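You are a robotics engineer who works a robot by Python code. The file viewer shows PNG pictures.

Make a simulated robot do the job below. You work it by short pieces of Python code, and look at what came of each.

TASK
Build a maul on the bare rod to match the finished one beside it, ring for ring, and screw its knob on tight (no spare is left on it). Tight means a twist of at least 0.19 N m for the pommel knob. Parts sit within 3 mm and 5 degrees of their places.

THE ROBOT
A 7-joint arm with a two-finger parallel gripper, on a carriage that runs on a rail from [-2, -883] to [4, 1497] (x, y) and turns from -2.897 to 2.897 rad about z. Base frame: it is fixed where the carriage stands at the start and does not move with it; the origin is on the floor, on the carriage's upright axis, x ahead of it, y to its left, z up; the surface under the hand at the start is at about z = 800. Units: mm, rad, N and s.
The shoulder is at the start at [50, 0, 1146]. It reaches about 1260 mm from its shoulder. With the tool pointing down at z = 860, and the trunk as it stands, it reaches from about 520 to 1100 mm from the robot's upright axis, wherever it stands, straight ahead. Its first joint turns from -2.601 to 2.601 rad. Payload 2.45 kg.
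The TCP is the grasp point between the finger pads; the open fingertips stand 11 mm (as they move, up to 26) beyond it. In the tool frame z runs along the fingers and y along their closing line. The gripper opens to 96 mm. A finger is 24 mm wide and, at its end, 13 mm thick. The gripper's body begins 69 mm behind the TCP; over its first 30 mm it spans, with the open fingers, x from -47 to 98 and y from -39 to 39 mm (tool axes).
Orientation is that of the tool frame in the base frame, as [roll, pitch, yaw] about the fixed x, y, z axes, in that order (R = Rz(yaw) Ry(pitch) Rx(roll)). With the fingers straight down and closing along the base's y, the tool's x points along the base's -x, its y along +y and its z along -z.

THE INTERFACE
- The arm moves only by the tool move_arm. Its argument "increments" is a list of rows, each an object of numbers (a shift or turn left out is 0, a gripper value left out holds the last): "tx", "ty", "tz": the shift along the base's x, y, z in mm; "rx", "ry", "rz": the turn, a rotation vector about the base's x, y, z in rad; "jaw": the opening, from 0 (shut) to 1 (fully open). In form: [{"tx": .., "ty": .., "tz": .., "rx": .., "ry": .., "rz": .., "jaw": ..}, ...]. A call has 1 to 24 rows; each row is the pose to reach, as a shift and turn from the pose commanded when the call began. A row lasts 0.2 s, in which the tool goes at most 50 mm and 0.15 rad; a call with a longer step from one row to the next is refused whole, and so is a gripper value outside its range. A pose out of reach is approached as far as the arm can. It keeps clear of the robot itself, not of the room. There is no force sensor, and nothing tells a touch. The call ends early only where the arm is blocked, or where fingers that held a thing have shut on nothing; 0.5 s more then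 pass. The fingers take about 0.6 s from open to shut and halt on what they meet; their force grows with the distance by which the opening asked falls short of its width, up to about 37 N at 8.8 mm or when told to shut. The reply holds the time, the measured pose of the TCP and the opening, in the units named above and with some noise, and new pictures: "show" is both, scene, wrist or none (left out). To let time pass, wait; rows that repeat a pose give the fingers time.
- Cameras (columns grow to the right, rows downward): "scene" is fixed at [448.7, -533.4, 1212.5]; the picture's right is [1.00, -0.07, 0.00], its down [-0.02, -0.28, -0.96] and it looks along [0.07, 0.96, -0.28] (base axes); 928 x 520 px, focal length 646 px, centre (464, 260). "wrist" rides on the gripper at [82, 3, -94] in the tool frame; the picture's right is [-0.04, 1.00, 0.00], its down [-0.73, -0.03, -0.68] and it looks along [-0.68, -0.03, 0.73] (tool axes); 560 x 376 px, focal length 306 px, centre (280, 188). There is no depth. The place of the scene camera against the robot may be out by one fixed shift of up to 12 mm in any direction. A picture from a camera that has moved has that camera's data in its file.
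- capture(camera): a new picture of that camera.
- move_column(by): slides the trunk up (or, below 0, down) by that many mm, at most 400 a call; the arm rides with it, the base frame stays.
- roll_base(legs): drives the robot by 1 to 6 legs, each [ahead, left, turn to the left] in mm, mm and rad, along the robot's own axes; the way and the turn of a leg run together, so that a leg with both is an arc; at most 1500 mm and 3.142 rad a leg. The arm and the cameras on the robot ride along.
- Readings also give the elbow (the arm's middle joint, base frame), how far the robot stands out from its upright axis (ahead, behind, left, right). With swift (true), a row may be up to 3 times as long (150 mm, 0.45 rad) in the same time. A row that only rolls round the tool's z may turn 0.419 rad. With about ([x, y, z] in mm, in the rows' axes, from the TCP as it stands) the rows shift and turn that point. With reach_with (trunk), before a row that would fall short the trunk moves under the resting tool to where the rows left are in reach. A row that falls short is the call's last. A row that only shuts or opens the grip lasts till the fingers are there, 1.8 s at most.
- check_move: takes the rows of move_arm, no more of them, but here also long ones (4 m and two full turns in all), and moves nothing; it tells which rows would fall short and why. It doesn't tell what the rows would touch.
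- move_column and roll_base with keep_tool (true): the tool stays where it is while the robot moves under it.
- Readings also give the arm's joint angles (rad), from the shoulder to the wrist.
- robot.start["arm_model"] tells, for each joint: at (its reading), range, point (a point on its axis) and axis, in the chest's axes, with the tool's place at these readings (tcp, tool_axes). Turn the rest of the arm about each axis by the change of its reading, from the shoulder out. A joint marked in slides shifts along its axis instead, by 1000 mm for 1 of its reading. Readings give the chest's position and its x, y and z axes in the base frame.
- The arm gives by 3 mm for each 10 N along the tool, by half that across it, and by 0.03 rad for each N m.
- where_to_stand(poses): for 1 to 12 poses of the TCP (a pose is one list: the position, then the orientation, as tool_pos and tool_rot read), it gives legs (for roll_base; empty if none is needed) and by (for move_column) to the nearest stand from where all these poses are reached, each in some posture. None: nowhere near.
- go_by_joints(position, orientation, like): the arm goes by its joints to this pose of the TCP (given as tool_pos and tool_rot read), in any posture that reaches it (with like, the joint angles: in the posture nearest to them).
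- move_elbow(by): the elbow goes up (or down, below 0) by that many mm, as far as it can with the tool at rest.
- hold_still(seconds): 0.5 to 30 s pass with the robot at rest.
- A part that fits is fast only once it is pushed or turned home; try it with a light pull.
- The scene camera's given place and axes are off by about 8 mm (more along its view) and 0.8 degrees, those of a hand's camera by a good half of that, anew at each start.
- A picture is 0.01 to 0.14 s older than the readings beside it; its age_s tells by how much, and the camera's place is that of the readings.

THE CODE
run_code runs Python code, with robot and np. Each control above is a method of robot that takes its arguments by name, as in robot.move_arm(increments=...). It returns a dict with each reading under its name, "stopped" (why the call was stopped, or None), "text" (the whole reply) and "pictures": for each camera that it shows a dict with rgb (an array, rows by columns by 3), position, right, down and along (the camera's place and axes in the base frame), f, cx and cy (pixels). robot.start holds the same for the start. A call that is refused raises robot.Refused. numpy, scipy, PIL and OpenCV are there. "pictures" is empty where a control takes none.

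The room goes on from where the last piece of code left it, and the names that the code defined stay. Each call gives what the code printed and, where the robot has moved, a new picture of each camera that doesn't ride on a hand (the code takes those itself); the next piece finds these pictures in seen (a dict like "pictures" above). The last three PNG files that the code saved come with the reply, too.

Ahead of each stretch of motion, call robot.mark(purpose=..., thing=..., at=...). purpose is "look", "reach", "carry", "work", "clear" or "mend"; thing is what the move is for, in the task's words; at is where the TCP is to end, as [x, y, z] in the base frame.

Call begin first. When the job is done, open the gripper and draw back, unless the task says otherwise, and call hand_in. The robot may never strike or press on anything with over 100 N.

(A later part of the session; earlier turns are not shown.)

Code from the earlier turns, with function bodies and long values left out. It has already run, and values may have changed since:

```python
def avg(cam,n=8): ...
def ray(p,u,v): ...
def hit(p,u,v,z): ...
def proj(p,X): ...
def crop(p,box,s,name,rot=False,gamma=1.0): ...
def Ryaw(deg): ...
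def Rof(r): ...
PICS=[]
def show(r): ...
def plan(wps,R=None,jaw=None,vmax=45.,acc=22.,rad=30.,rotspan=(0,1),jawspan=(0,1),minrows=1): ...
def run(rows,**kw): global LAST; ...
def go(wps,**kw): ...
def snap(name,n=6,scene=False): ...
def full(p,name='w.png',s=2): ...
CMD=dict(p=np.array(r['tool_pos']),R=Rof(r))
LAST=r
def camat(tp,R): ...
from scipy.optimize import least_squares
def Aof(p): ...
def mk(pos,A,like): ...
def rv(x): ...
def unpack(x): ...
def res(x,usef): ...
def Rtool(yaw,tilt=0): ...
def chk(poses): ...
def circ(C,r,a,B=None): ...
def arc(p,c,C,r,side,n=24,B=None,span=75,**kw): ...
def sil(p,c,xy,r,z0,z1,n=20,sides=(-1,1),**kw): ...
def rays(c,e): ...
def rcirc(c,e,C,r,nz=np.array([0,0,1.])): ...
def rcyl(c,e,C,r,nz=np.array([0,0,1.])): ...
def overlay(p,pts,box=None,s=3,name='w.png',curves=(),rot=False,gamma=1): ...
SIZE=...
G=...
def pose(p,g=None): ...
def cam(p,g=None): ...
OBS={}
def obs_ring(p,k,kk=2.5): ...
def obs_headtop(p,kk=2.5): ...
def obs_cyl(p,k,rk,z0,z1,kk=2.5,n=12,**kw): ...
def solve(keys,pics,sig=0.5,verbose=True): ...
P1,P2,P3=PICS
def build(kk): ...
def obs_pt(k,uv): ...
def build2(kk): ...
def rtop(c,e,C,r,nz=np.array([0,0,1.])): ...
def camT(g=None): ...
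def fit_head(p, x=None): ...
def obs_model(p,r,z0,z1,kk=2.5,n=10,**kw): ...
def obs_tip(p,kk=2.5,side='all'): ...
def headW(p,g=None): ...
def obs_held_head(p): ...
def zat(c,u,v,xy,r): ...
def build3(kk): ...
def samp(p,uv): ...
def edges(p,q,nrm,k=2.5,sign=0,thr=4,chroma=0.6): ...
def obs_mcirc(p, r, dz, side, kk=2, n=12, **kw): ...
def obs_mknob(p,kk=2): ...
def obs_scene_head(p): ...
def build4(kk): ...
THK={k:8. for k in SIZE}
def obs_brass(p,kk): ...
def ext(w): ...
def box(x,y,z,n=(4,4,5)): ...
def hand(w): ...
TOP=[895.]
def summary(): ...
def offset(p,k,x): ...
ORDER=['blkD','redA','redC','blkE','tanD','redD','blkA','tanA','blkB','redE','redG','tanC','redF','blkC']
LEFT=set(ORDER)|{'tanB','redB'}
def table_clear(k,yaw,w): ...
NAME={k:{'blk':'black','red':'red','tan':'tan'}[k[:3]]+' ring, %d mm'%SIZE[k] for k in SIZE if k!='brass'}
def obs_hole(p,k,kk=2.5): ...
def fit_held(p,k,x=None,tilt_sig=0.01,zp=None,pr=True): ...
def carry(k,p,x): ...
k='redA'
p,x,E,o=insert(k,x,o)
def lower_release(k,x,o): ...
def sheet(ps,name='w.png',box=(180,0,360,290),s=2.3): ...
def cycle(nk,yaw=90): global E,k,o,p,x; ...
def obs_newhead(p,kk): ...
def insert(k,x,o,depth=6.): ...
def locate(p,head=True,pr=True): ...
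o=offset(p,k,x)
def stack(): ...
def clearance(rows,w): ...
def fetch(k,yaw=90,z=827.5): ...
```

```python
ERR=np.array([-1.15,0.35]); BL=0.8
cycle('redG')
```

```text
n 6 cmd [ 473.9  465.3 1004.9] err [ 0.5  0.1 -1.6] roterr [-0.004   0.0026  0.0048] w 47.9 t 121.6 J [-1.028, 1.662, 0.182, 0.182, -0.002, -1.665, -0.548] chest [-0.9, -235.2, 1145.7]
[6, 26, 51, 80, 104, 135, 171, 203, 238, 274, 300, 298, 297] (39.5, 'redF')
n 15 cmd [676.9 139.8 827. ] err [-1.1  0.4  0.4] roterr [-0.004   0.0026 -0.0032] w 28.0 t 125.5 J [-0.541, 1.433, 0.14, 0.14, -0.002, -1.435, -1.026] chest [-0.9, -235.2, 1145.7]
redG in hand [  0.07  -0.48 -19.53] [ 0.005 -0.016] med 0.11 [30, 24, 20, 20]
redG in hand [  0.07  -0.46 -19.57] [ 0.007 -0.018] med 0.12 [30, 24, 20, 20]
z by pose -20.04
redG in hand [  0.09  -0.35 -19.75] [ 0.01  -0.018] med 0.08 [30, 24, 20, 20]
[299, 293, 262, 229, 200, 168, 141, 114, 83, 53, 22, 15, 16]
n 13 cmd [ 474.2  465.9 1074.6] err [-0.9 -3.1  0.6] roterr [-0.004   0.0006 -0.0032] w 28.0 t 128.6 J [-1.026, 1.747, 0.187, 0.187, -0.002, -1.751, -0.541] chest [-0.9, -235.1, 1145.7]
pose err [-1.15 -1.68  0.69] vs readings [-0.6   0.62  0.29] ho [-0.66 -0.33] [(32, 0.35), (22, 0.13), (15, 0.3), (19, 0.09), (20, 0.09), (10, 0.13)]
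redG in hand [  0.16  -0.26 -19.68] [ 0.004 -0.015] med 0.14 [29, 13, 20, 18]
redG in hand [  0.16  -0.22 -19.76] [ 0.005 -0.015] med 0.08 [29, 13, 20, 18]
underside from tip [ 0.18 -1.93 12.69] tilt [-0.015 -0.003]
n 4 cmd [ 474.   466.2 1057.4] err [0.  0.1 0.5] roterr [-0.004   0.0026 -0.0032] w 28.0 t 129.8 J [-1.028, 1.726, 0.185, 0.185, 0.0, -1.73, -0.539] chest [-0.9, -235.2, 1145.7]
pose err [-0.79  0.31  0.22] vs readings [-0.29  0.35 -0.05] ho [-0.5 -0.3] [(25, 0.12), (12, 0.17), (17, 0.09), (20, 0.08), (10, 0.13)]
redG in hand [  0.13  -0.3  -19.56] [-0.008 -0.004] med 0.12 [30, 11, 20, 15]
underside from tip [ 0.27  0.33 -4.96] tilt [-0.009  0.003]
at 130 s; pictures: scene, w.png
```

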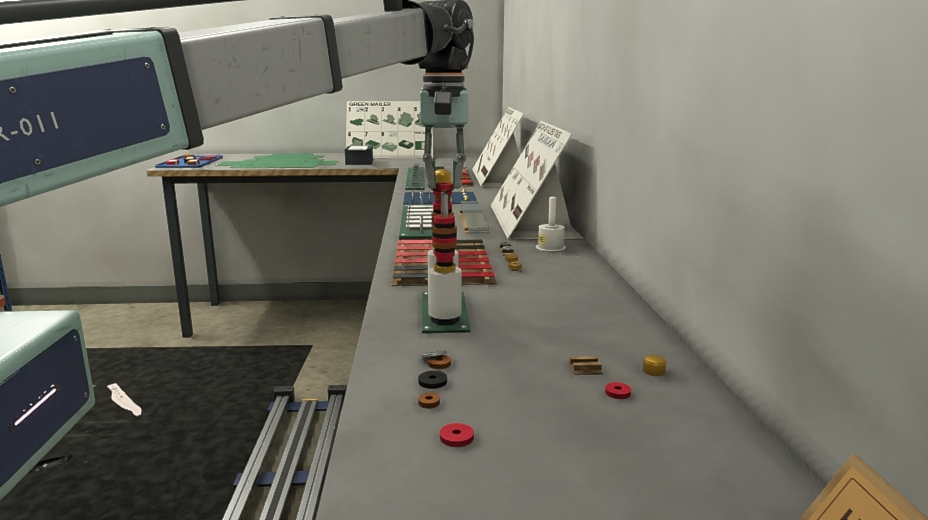

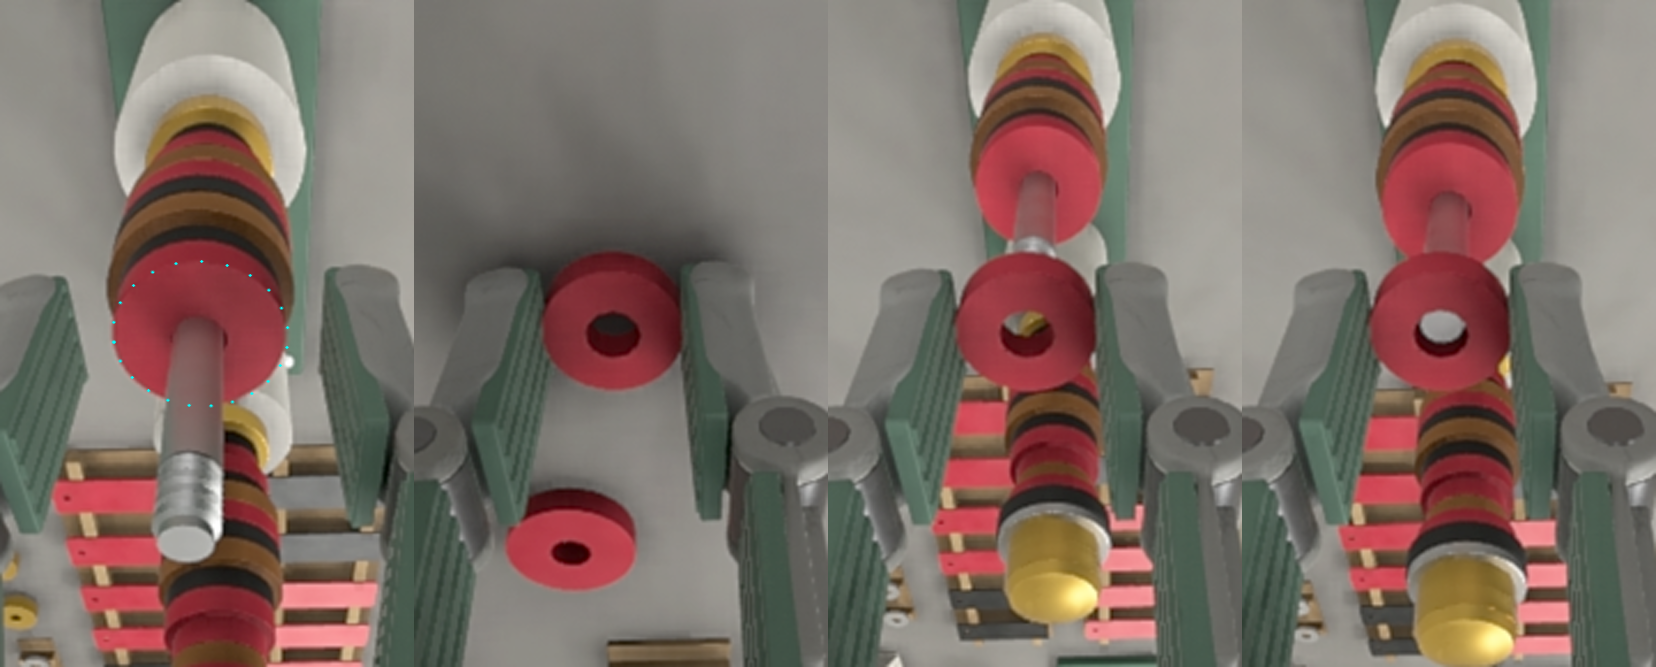

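```python
ERR=np.array([-1.12,0.35]); BL=0.85
cycle('tanC')
```

```text
n 6 cmd [ 473.9  466.  1013.9] err [-2.   1.5 -0.6] roterr [-0.002   0.0016  0.0048] w 42.1 t 131.3 J [-1.03, 1.674, 0.183, 0.183, 0.0, -1.677, -0.546] chest [-0.9, -235.1, 1145.7]
[6, 27, 53, 74, 88, 115, 142, 170, 187, 187, 185] (28.6, 'blkC')
n 13 cmd [443.2 196.4 827. ] err [ 1.1 -0.3 -1.4] roterr [-0.006  -0.0006 -0.0032] w 27.8 t 134.5 J [-0.831, 1.396, 0.068, 0.068, -0.002, -1.398, -0.737] chest [-0.9, -235.2, 1145.7]
tanC in hand [  0.19   0.68 -18.34] [ 0.009 -0.007] med 0.1 [30, 23, 18, 20]
tanC in hand [  0.2    0.71 -18.4 ] [ 0.01  -0.008] med 0.09 [30, 23, 18, 20]
z by pose -18.08
tanC in hand [  0.19   0.64 -18.28] [ 0.009 -0.008] med 0.06 [30, 23, 18, 20]
[189, 182, 159, 137, 112, 101, 82, 60, 27, 16, 14]
n 11 cmd [ 474.   464.9 1073.2] err [-0.5  1.  -0.7] roterr [-0.006   0.0006 -0.0032] w 27.8 t 137.2 J [-1.026, 1.744, 0.187, 0.187, 0.0, -1.747, -0.539] chest [-0.9, -235.2, 1145.7]
pose err [-0.75  0.84 -1.44] vs readings [-0.   -0.42 -0.55] ho [-0.41 -0.2 ] [(22, 0.1), (15, 0.22), (20, 0.1), (20, 0.06), (9, 0.08)]
tanC in hand [  0.16   0.73 -18.38] [ 0.01  -0.005] med 0.13 [30, 14, 20, 17]
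tanC in hand [  0.15   0.67 -18.28] [ 0.008 -0.005] med 0.09 [30, 14, 20, 17]
underside from tip [ 0.36  0.47 10.56] tilt [-0.004 -0.004]
n 4 cmd [ 474.   464.8 1056. ] err [-1.5 -0.4 -0.9] roterr [-0.006   0.0006 -0.0032] w 27.8 t 138.4 J [-1.026, 1.723, 0.185, 0.185, 0.0, -1.726, -0.541] chest [-0.9, -235.1, 1145.7]
pose err [-0.71  0.48 -1.01] vs readings [ 0.38  0.54 -0.25] ho [-0.4  -0.22] [(28, 0.1), (13, 0.2), (17, 0.1), (20, 0.13), (12, 0.16)]
tanC in hand [  0.14   0.63 -18.22] [0.004 0.001] med 0.13 [29, 14, 20, 15]
underside from tip [ 0.3   0.03 -6.21] tilt [ 0.    -0.002]
at 138 s; pictures: scene, w.png
```

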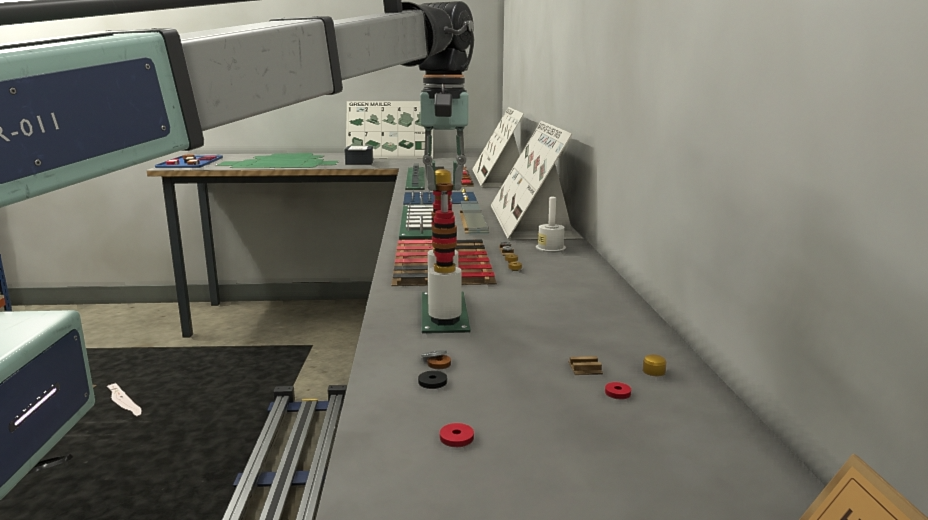

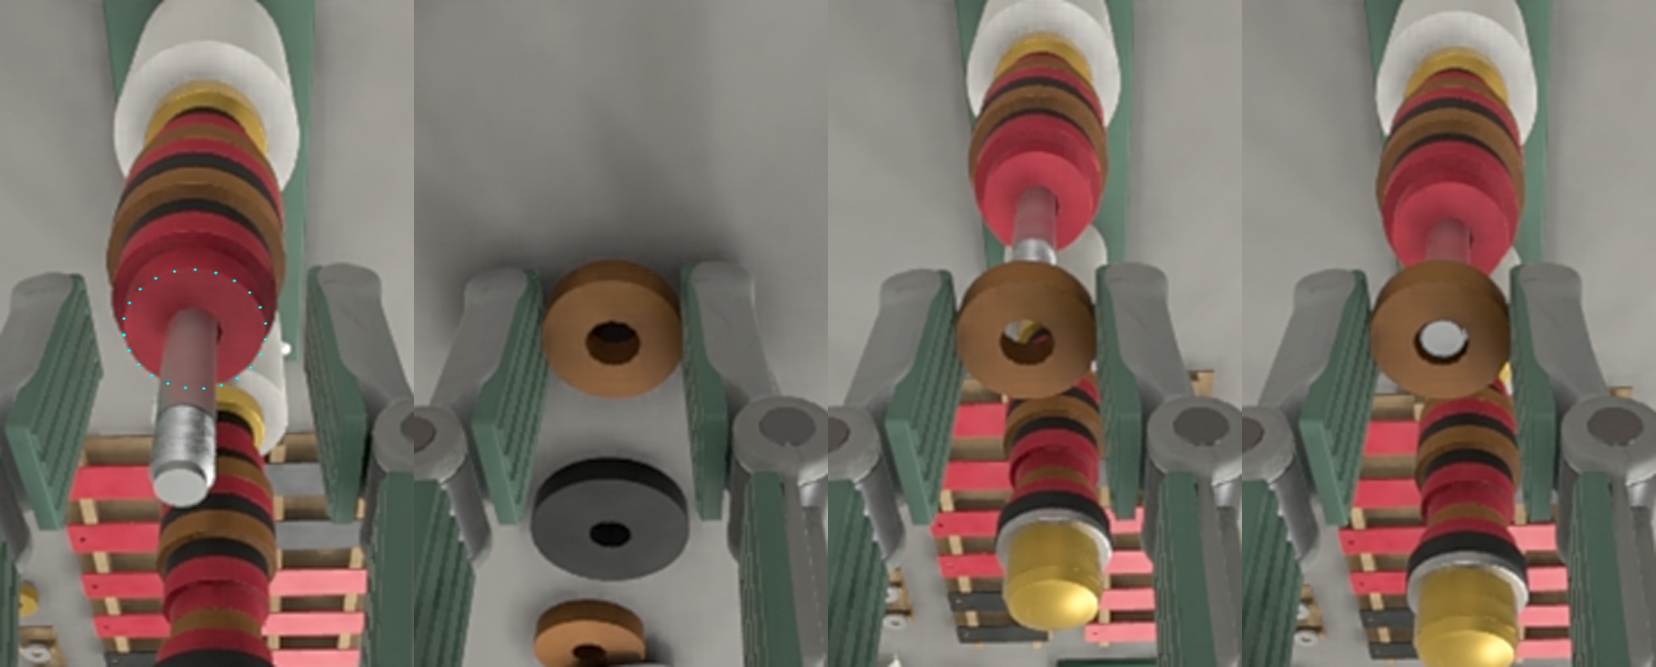

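```python
ERR=np.array([-1.05,0.35])
cycle('redF'); full([q for q in PICS if q['name']=='redF1'][0],'a.png')
```

```text
n 6 cmd [ 473.9  464.8 1020.5] err [-1.1 -0.7 -2. ] roterr [-0.006   0.0006 -0.0032] w 42.0 t 139.9 J [-1.028, 1.679, 0.183, 0.183, 0.0, -1.682, -0.539] chest [-0.9, -235.1, 1145.7]
[6, 28, 50, 76, 102, 131, 163, 196, 230, 254, 253, 252] (180.2, 'redB')
n 14 cmd [693.2 208.1 827. ] err [-1.5 -0.5 -0.7] roterr [-0.      0.0046  0.0028] w 33.7 t 143.5 J [-0.604, 1.44, 0.164, 0.164, 0.0, -1.442, -0.969] chest [-0.9, -235.2, 1145.7]
redF in hand [  0.1    0.32 -18.  ] [ 0.011 -0.013] med 0.08 [29, 24, 19, 20]
redF in hand [  0.1    0.35 -18.05] [ 0.012 -0.014] med 0.08 [29, 24, 18, 20]
z by pose -18.07
redF in hand [  0.1    0.35 -18.06] [ 0.012 -0.014] med 0.05 [29, 24, 18, 20]
[255, 248, 219, 188, 160, 133, 106, 76, 49, 19, 14, 16]
n 12 cmd [ 474.1  465.2 1073. ] err [-0.9  0.7  0.1] roterr [-0.      0.0046  0.0028] w 33.7 t 146.5 J [-1.026, 1.745, 0.187, 0.187, 0.002, -1.747, -0.546] chest [-0.9, -235.2, 1145.7]
pose err [-1.15  1.08  0.59] vs readings [-0.11  0.2   0.44] ho [-0.52 -0.09] [(20, 0.19), (14, 0.24), (20, 0.08), (20, 0.09), (10, 0.28)]
redF in hand [  0.12   0.45 -18.13] [ 0.009 -0.008] med 0.11 [29, 18, 20, 19]
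redF in hand [  0.12   0.41 -18.06] [ 0.008 -0.007] med 0.07 [30, 18, 20, 19]
underside from tip [-0.12  0.85 12.58] tilt [-0.004 -0.008]
n 4 cmd [ 474.1  464.9 1055.8] err [-2.2  0.9 -0.8] roterr [-0.      0.0026  0.0028] w 33.7 t 147.7 J [-1.028, 1.724, 0.185, 0.185, 0.002, -1.726, -0.545] chest [-0.9, -235.1, 1145.7]
pose err [-1.35  1.4  -0.37] vs readings [0.82 0.46 0.02] ho [-0.44 -0.14] [(28, 0.12), (15, 0.16), (18, 0.08), (20, 0.09), (12, 0.19)]
redF in hand [  0.13   0.43 -18.17] [ 0.012 -0.011] med 0.12 [28, 18, 20, 14]
underside from tip [-0.22  0.94 -5.58] tilt [-0.008 -0.01 ]
at 148 s; pictures: scene, w.png, a.png
```

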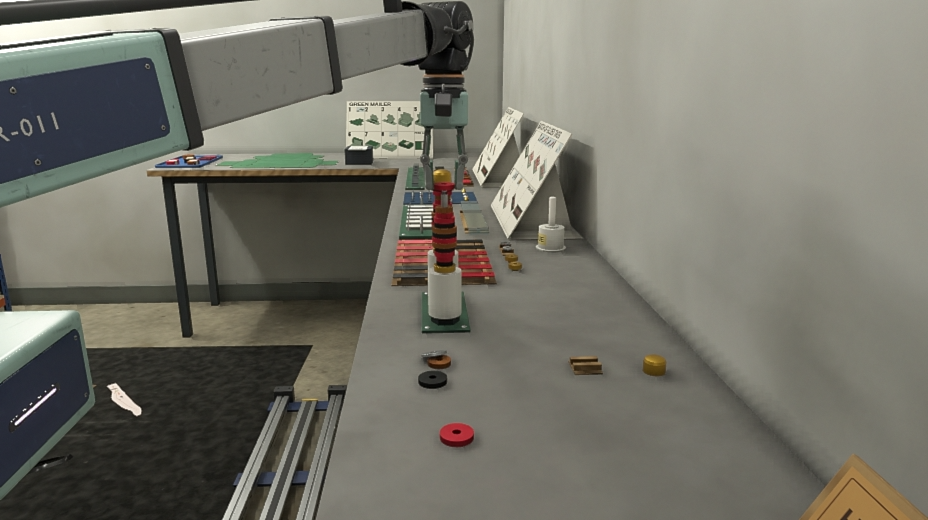

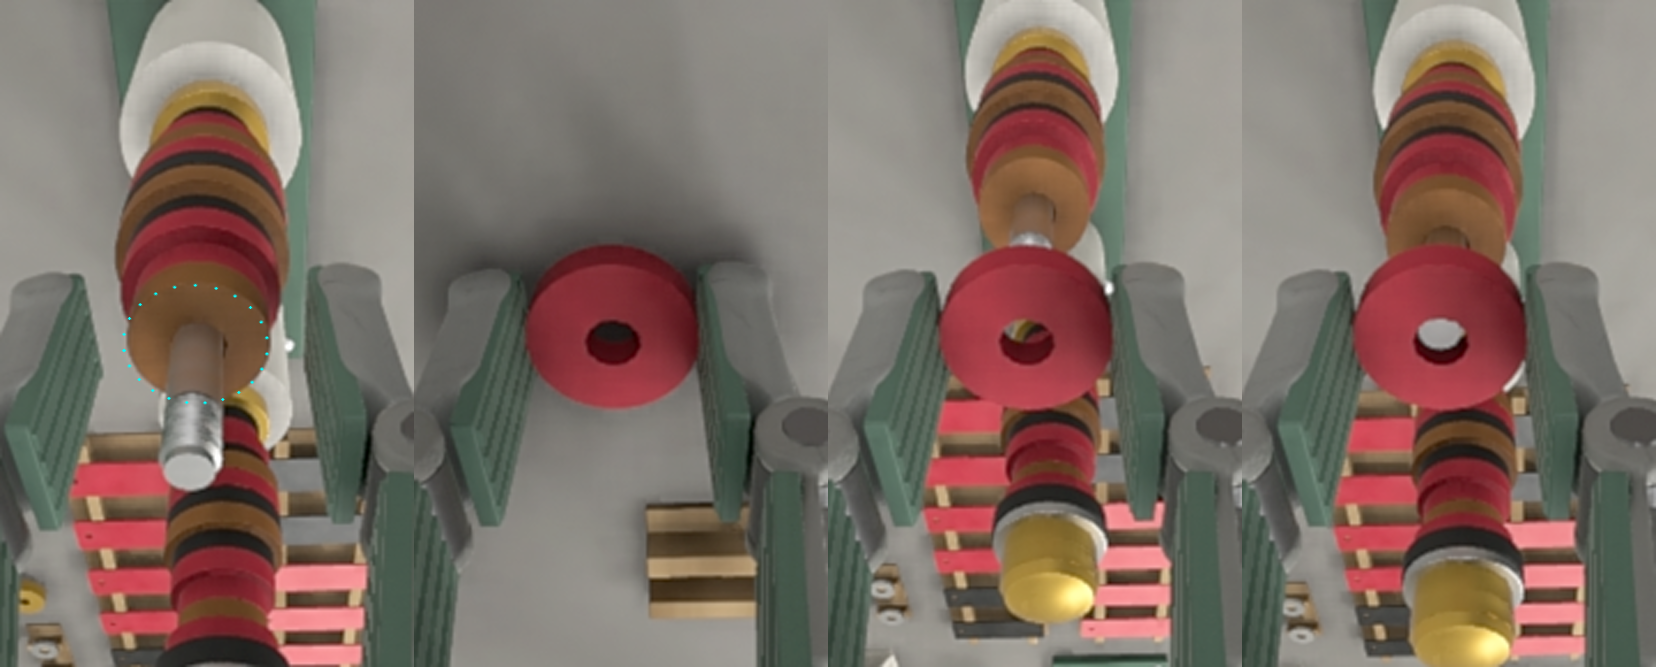

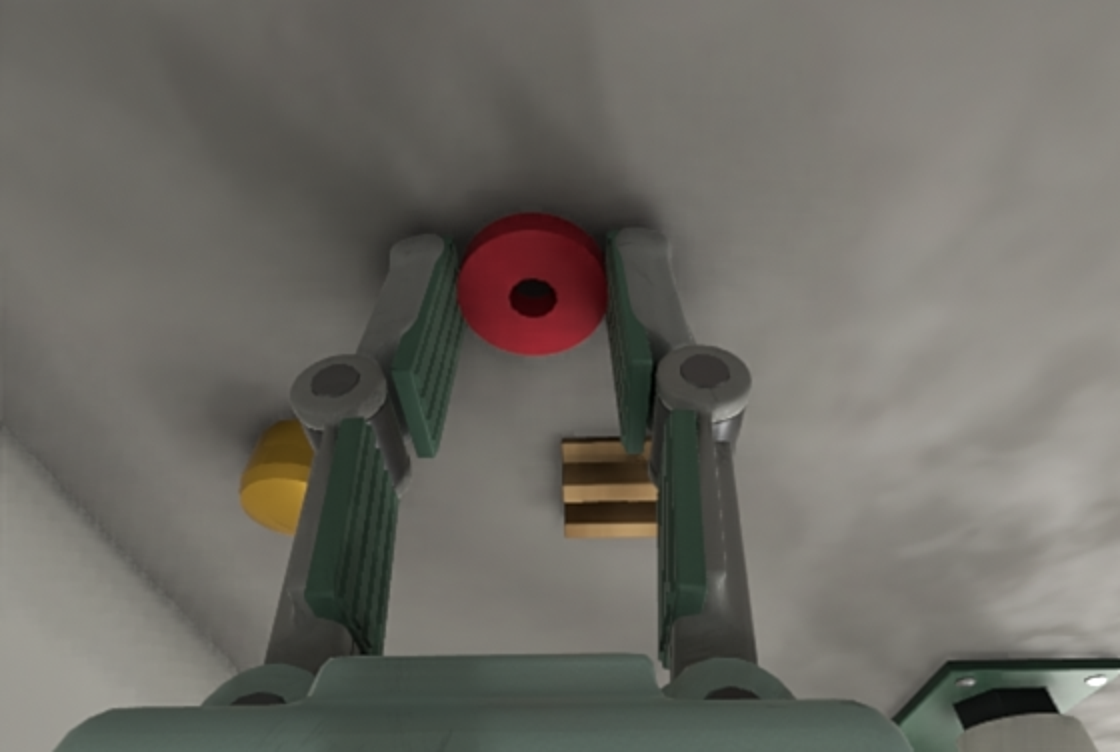

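```python
ERR=np.array([-1.1,0.45]); BL=0.8
cycle('blkC'); PB=[q for q in PICS if q['name']=='blkC1'][0]; full(PB,'a.png',3); PT=[q for q in PICS if q['name']=='tanA1'][0]; full(PT,'b.png',3)
```

```text
n 5 cmd [ 474.2  464.5 1028.3] err [0.2 0.3 1.3] roterr [-0.      0.0046  0.0028] w 47.9 t 149.0 J [-1.026, 1.691, 0.183, 0.183, 0.002, -1.695, -0.548] chest [-0.9, -235.1, 1145.7]
[6, 27, 54, 70, 75, 90, 115, 129, 130, 128] (31.4, 'tanB')
n 12 cmd [448.9 254.5 827. ] err [0.5 0.2 0.2] roterr [0.001  0.0046 0.0028] w 39.8 t 152.4 J [-0.887, 1.41, 0.091, 0.091, 0.002, -1.412, -0.686] chest [-0.9, -235.1, 1145.7]
blkC in hand [  0.12  -0.44 -18.96] [-0.    -0.007] med 0.1 [29, 22, 20, 20]
blkC in hand [  0.11  -0.44 -18.95] [-0.    -0.008] med 0.1 [29, 22, 20, 20]
z by pose -19.07
blkC in hand [  0.12  -0.42 -18.99] [ 0.    -0.008] med 0.08 [29, 22, 20, 20]
[130, 125, 104, 89, 82, 73, 50, 29, 20, 19]
n 10 cmd [ 474.1  465.8 1073.9] err [-0.7  1.  -0.8] roterr [0.001  0.0046 0.0028] w 39.8 t 155.0 J [-1.026, 1.744, 0.187, 0.187, 0.003, -1.745, -0.545] chest [-0.9, -235.2, 1145.7]
pose err [-0.9   1.46 -1.4 ] vs readings [ 0.12  0.34 -0.36] ho [-0.46 -0.14] [(20, 0.14), (15, 0.14), (19, 0.08), (20, 0.05), (9, 0.1)]
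blkC in hand [  0.09  -0.35 -19.08] [ 0.001 -0.011] med 0.1 [25, 15, 20, 14]
blkC in hand [  0.09  -0.4  -19.  ] [-0.    -0.011] med 0.05 [25, 15, 20, 14]
underside from tip [ 0.15  1.03 10.59] tilt [-0.007  0.   ]
n 4 cmd [ 474.1  465.6 1056.7] err [-0.3 -0.2 -1.4] roterr [0.001  0.0046 0.0028] w 39.8 t 156.3 J [-1.026, 1.724, 0.185, 0.185, 0.003, -1.726, -0.546] chest [-0.9, -235.2, 1145.7]
pose err [-1.14  0.23 -0.93] vs readings [-0.13  0.35  0.28] ho [-0.43 -0.13] [(28, 0.11), (13, 0.15), (18, 0.12), (20, 0.09), (12, 0.11)]
blkC in hand [  0.09  -0.37 -19.06] [ 0.001 -0.013] med 0.11 [25, 15, 19, 14]
underside from tip [-0.04 -0.39 -6.14] tilt [-0.009 -0.001]
at 156 s; pictures: scene, w.png, a.png, b.png
```

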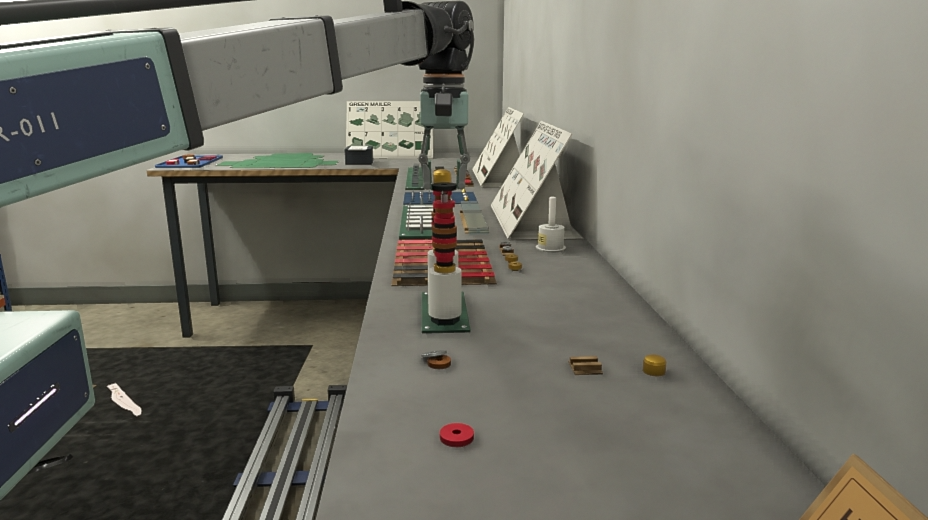

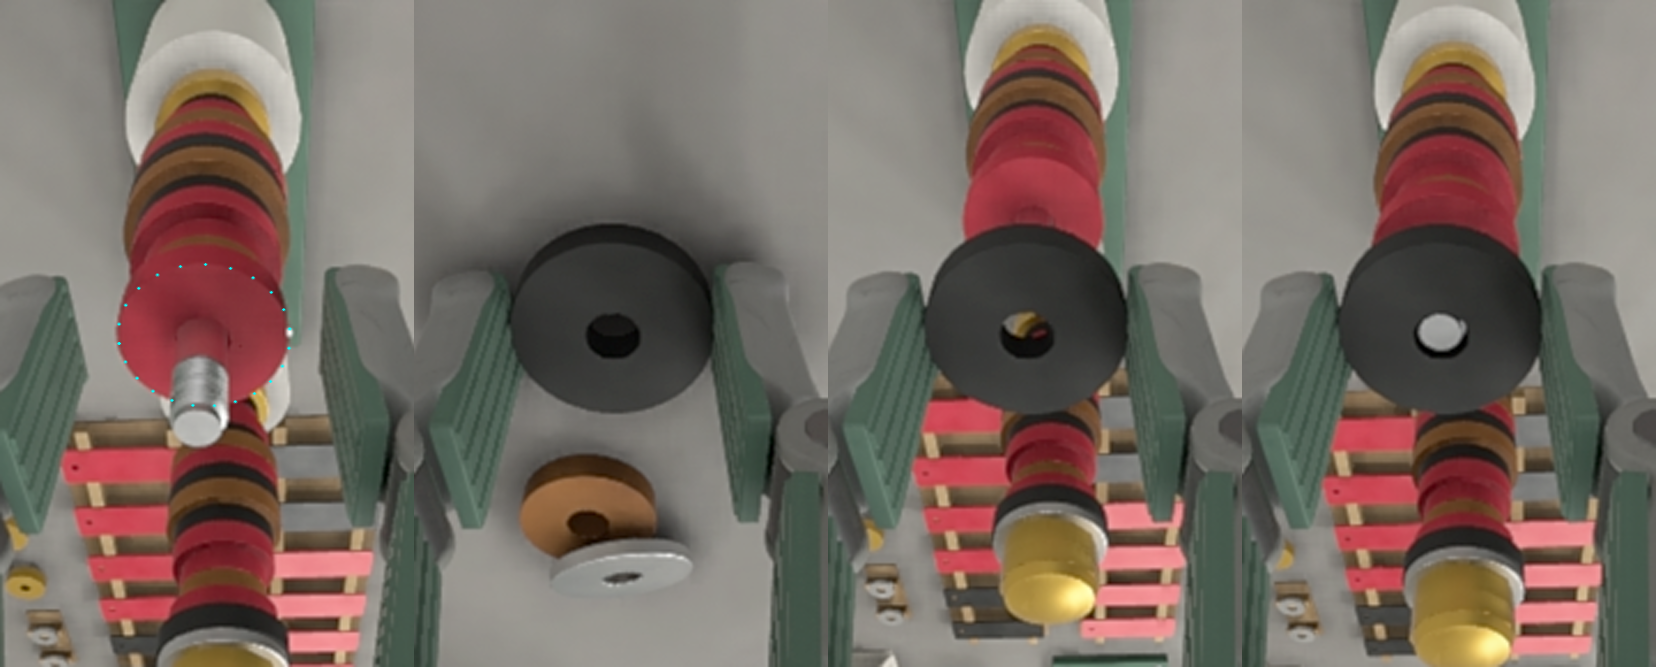

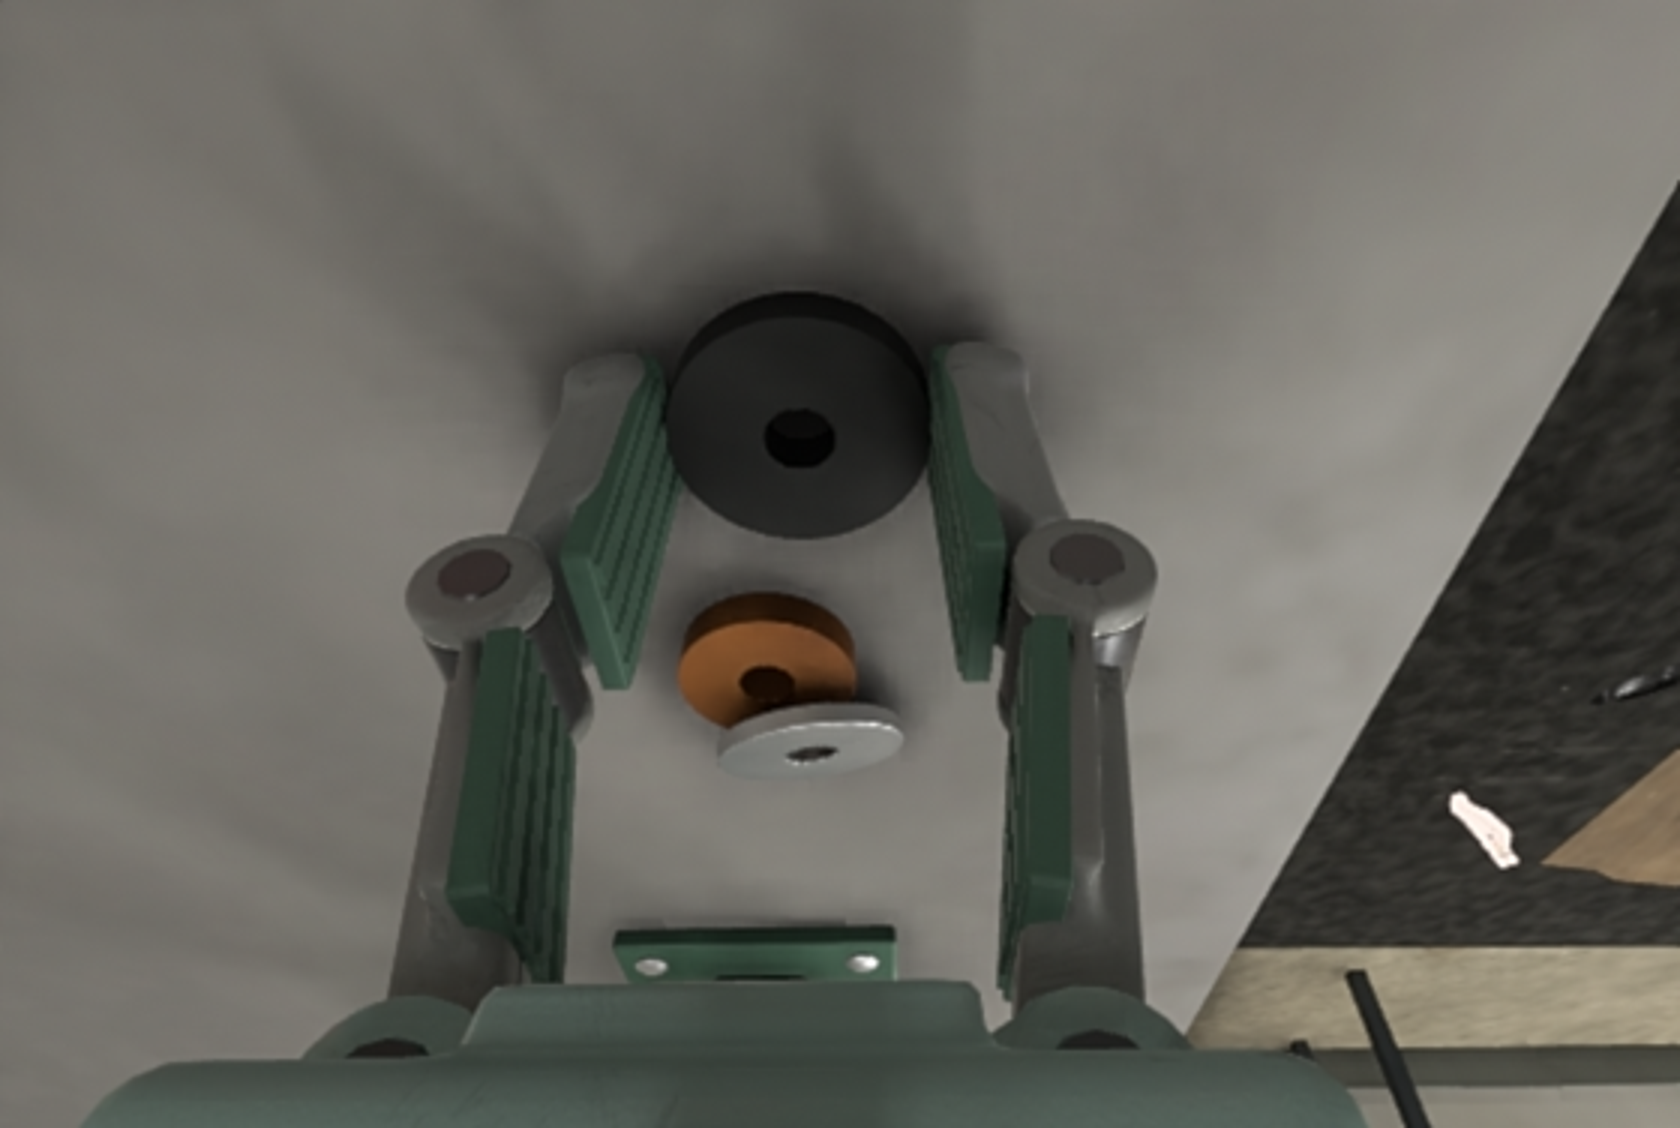

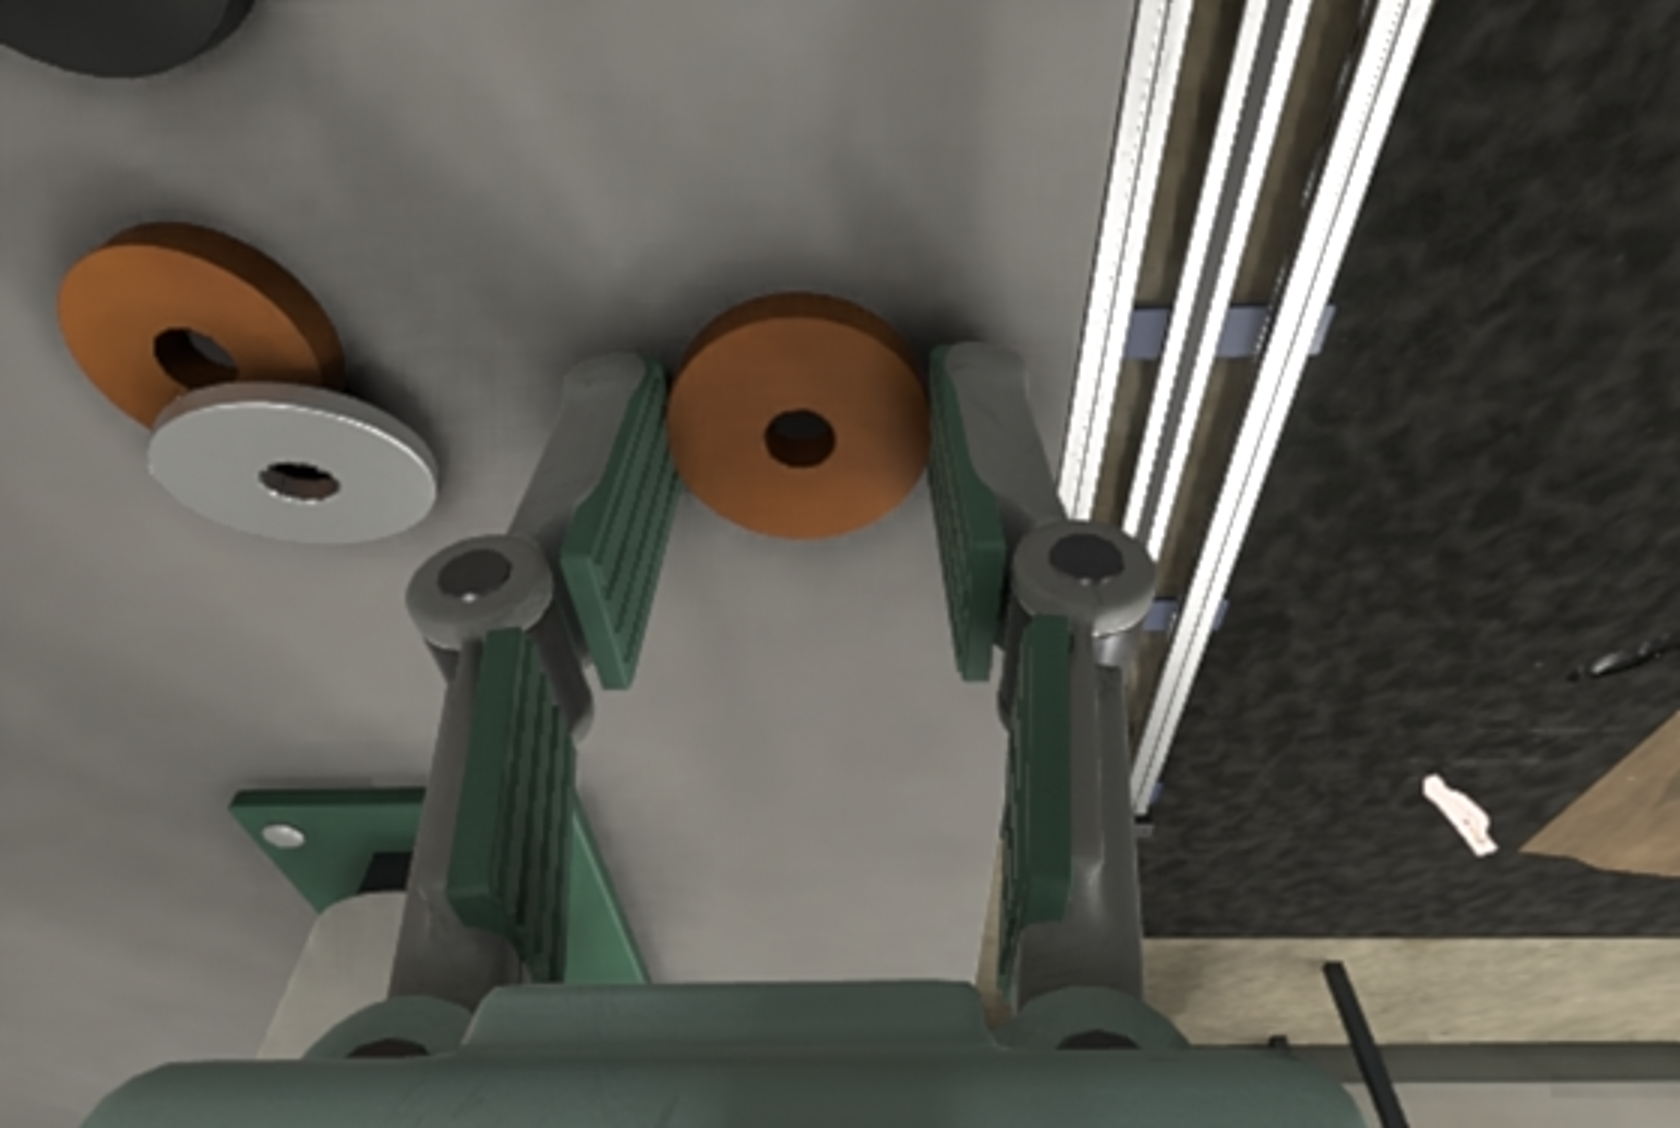

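```python
G['wa']=np.array([450.4,330,810.5,-0.35,-0.16]); G['wR']=np.array([19.,3.])
for q in(PT,PB): G['d_'+q['name']]=np.zeros(6)
def wB(g): return rv([g['wa'][3],g['wa'][4],0])
pts={P2['name']:(P2,[(1366,520),(1502,512),(1432,549),(1440,480),(1385,490),(1480,537)]),PT['name']:(PT,[(149,462),(437,492),(330,543),(260,402),(380,428),(200,515)]),PB['name']:(PB,[(718,762),(903,740),(800,780),(830,722)])}
def f(x): return np.concatenate([rcirc(cam(q),np.array(e)/3,x[:3],x[5],rv([x[3],x[4],0])[:,2]) for q,e in pts.values()])
s_=least_squares(f,np.r_[G['wa'],19]); print(s_.x,s_.fun.round(1)); G['wa']=s_.x[:5]; G['wR'][0]=s_.x[5]
def obs_washer(q,kk):
    c=cam(q); B=wB(G)
    return [(arc(q,c,G['wa'][:3],G['wR'][0],'all',40,B=B,k=kk,sign=-1),lambda c,e,g:rcirc(c,e,g['wa'][:3],g['wR'][0],wB(g)[:,2])),
            (arc(q,c,G['wa'][:3]-B[:,2]*G['wR'][1],G['wR'][0],'near',14,B=B,k=1.5,span=55,sign=-1),lambda c,e,g:rcirc(c,e,g['wa'][:3]-wB(g)[:,2]*g['wR'][1],g['wR'][0],wB(g)[:,2]))]
G['wR'][1]=3.6
for kk in(3,1.5):
    for q in(P2,PT,PB):
        OBS['w'+q['name']]=(q,obs_washer(q,kk)+obs_ring(q,'tanB',kk)[1:]+obs_hole(q,'tanB',kk)+{PT['name']:obs_pt('s1',(283/3,835/3)),PB['name']:obs_pt('s1',(651/3,966/3))+obs_pt('s2',(863/3,963/3))}.get(q['name'],[]))
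    solve(['wa','wR','tanB','d_tanA1','d_blkC1'],['w'+q['name'] for q in(P2,PT,PB)],verbose=kk<2)
n=wB(G)[:,2]; print(n,np.degrees(np.arccos(n[2])),np.degrees(np.arctan2(n[1],n[0])), 'lowest',circ(G['wa'][:3]-n*G['wR'][1],G['wR'][0],np.linspace(0,6.28,90),wB(G))[:,2].min())
overlay(PT,[e for e,_ in OBS['wtanA1'][1]],box=(0,60,170,200),s=7)
```

```text
[450.97073256 330.34944246 810.13630125  -0.3403436   -0.11686609
  19.23658382] [-0.8  0.5 -0.2  0.8  1.7  0.3 -0.5  0.  -0.1 -0.2  0.7  0.7 -0.6 -0.5
  0.8 -0.7]
rms 0.18 250
  wa [451.01, 329.85, 810.26, -0.34, -0.13] +- [0.109, 0.109, 0.098, 0.004, 0.003]
  wR [18.98, 3.53] +- [0.058, 0.081]
  tanB [458.56, 310.41] +- [0.125, 0.121]
  d_tanA1 [0.1795, -0.4608, -0.0746, 0.0001, 0.0, -0.0003] +- [0.208, 0.192, 0.252, 0.001, 0.001, 0.001]
  d_blkC1 [0.1251, -0.6209, -0.2256, -0.0001, -0.0001, -0.0004] +- [0.147, 0.296, 0.26, 0.001, 0.001, 0.001]
[-0.12290487  0.33313507  0.93483443] 20.79858709350977 110.25073542027401 lowest 800.2191581640661
at 156 s; pictures: w.png
```

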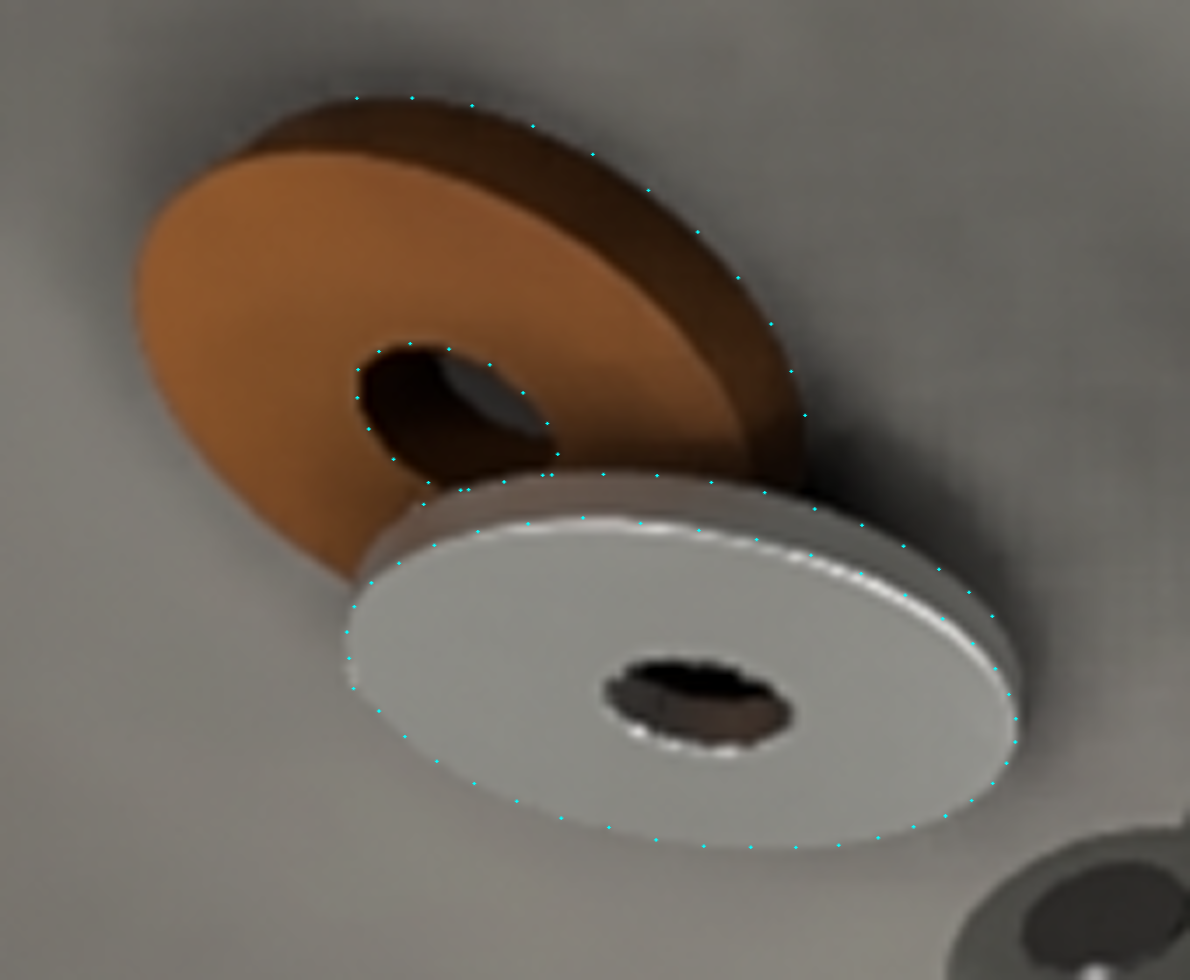

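```python
print(Rtool(110,-20.8)[:,2],-n)
SIZE['washer']=38; THK['washer']=3.6; NAME['washer']='steel washer'
assert o[2]<-3.5
PL=lower_release(k,x,o)
Rw=Rtool(110.3,-14); Cm=G['wa'][:3]-n*1.8; T=Cm-Rw[:,2]*20.7+[0.5,0,0]
P=CMD['p']; rows=plan([P+[0,-50,16],T-Rw[:,2]*55+[0,-8,0],T],R=Rw,rotspan=(0.3,0.85),rad=[20,35],acc=16)
cl=clearance(rows,54); print(cl,T); assert min(cl)>=5
robot.mark(purpose='reach',thing='steel washer',at=T.round(1).tolist())
rows.append(dict(rows[-1])); rows.append(dict(rows[-1],jaw=32/96)); run(rows)
k='washer'; p=snap('washer1',n=10); full(p,s=3); sheet([PL],'a.png')
```

```text
[ 0.12145373 -0.33369139 -0.93482568] [ 0.12290487 -0.33313507 -0.93483443]
n 5 cmd [ 474.1  465.8 1037.2] err [-0.4 -0.  -0.1] roterr [-0.      0.0046  0.0028] w 54.1 t 157.5 J [-1.026, 1.702, 0.183, 0.183, 0.003, -1.703, -0.546] chest [-0.9, -235.2, 1145.7]
[6, 22, 38, 37, 22, 21, 21, 14, 14] [449.99611361 333.94693232 828.66301225]
n 11 cmd [450.  333.9 828.7] err [-1.7  0.7 -0.6] roterr [ 0.001   0.0041 -0.0024] w 38.3 t 160.7 J [-1.018, 1.424, 0.138, 0.138, -0.188, -1.578, -0.892] chest [-0.9, -235.2, 1145.7]
at 161 s; pictures: scene, w.png, a.png
```

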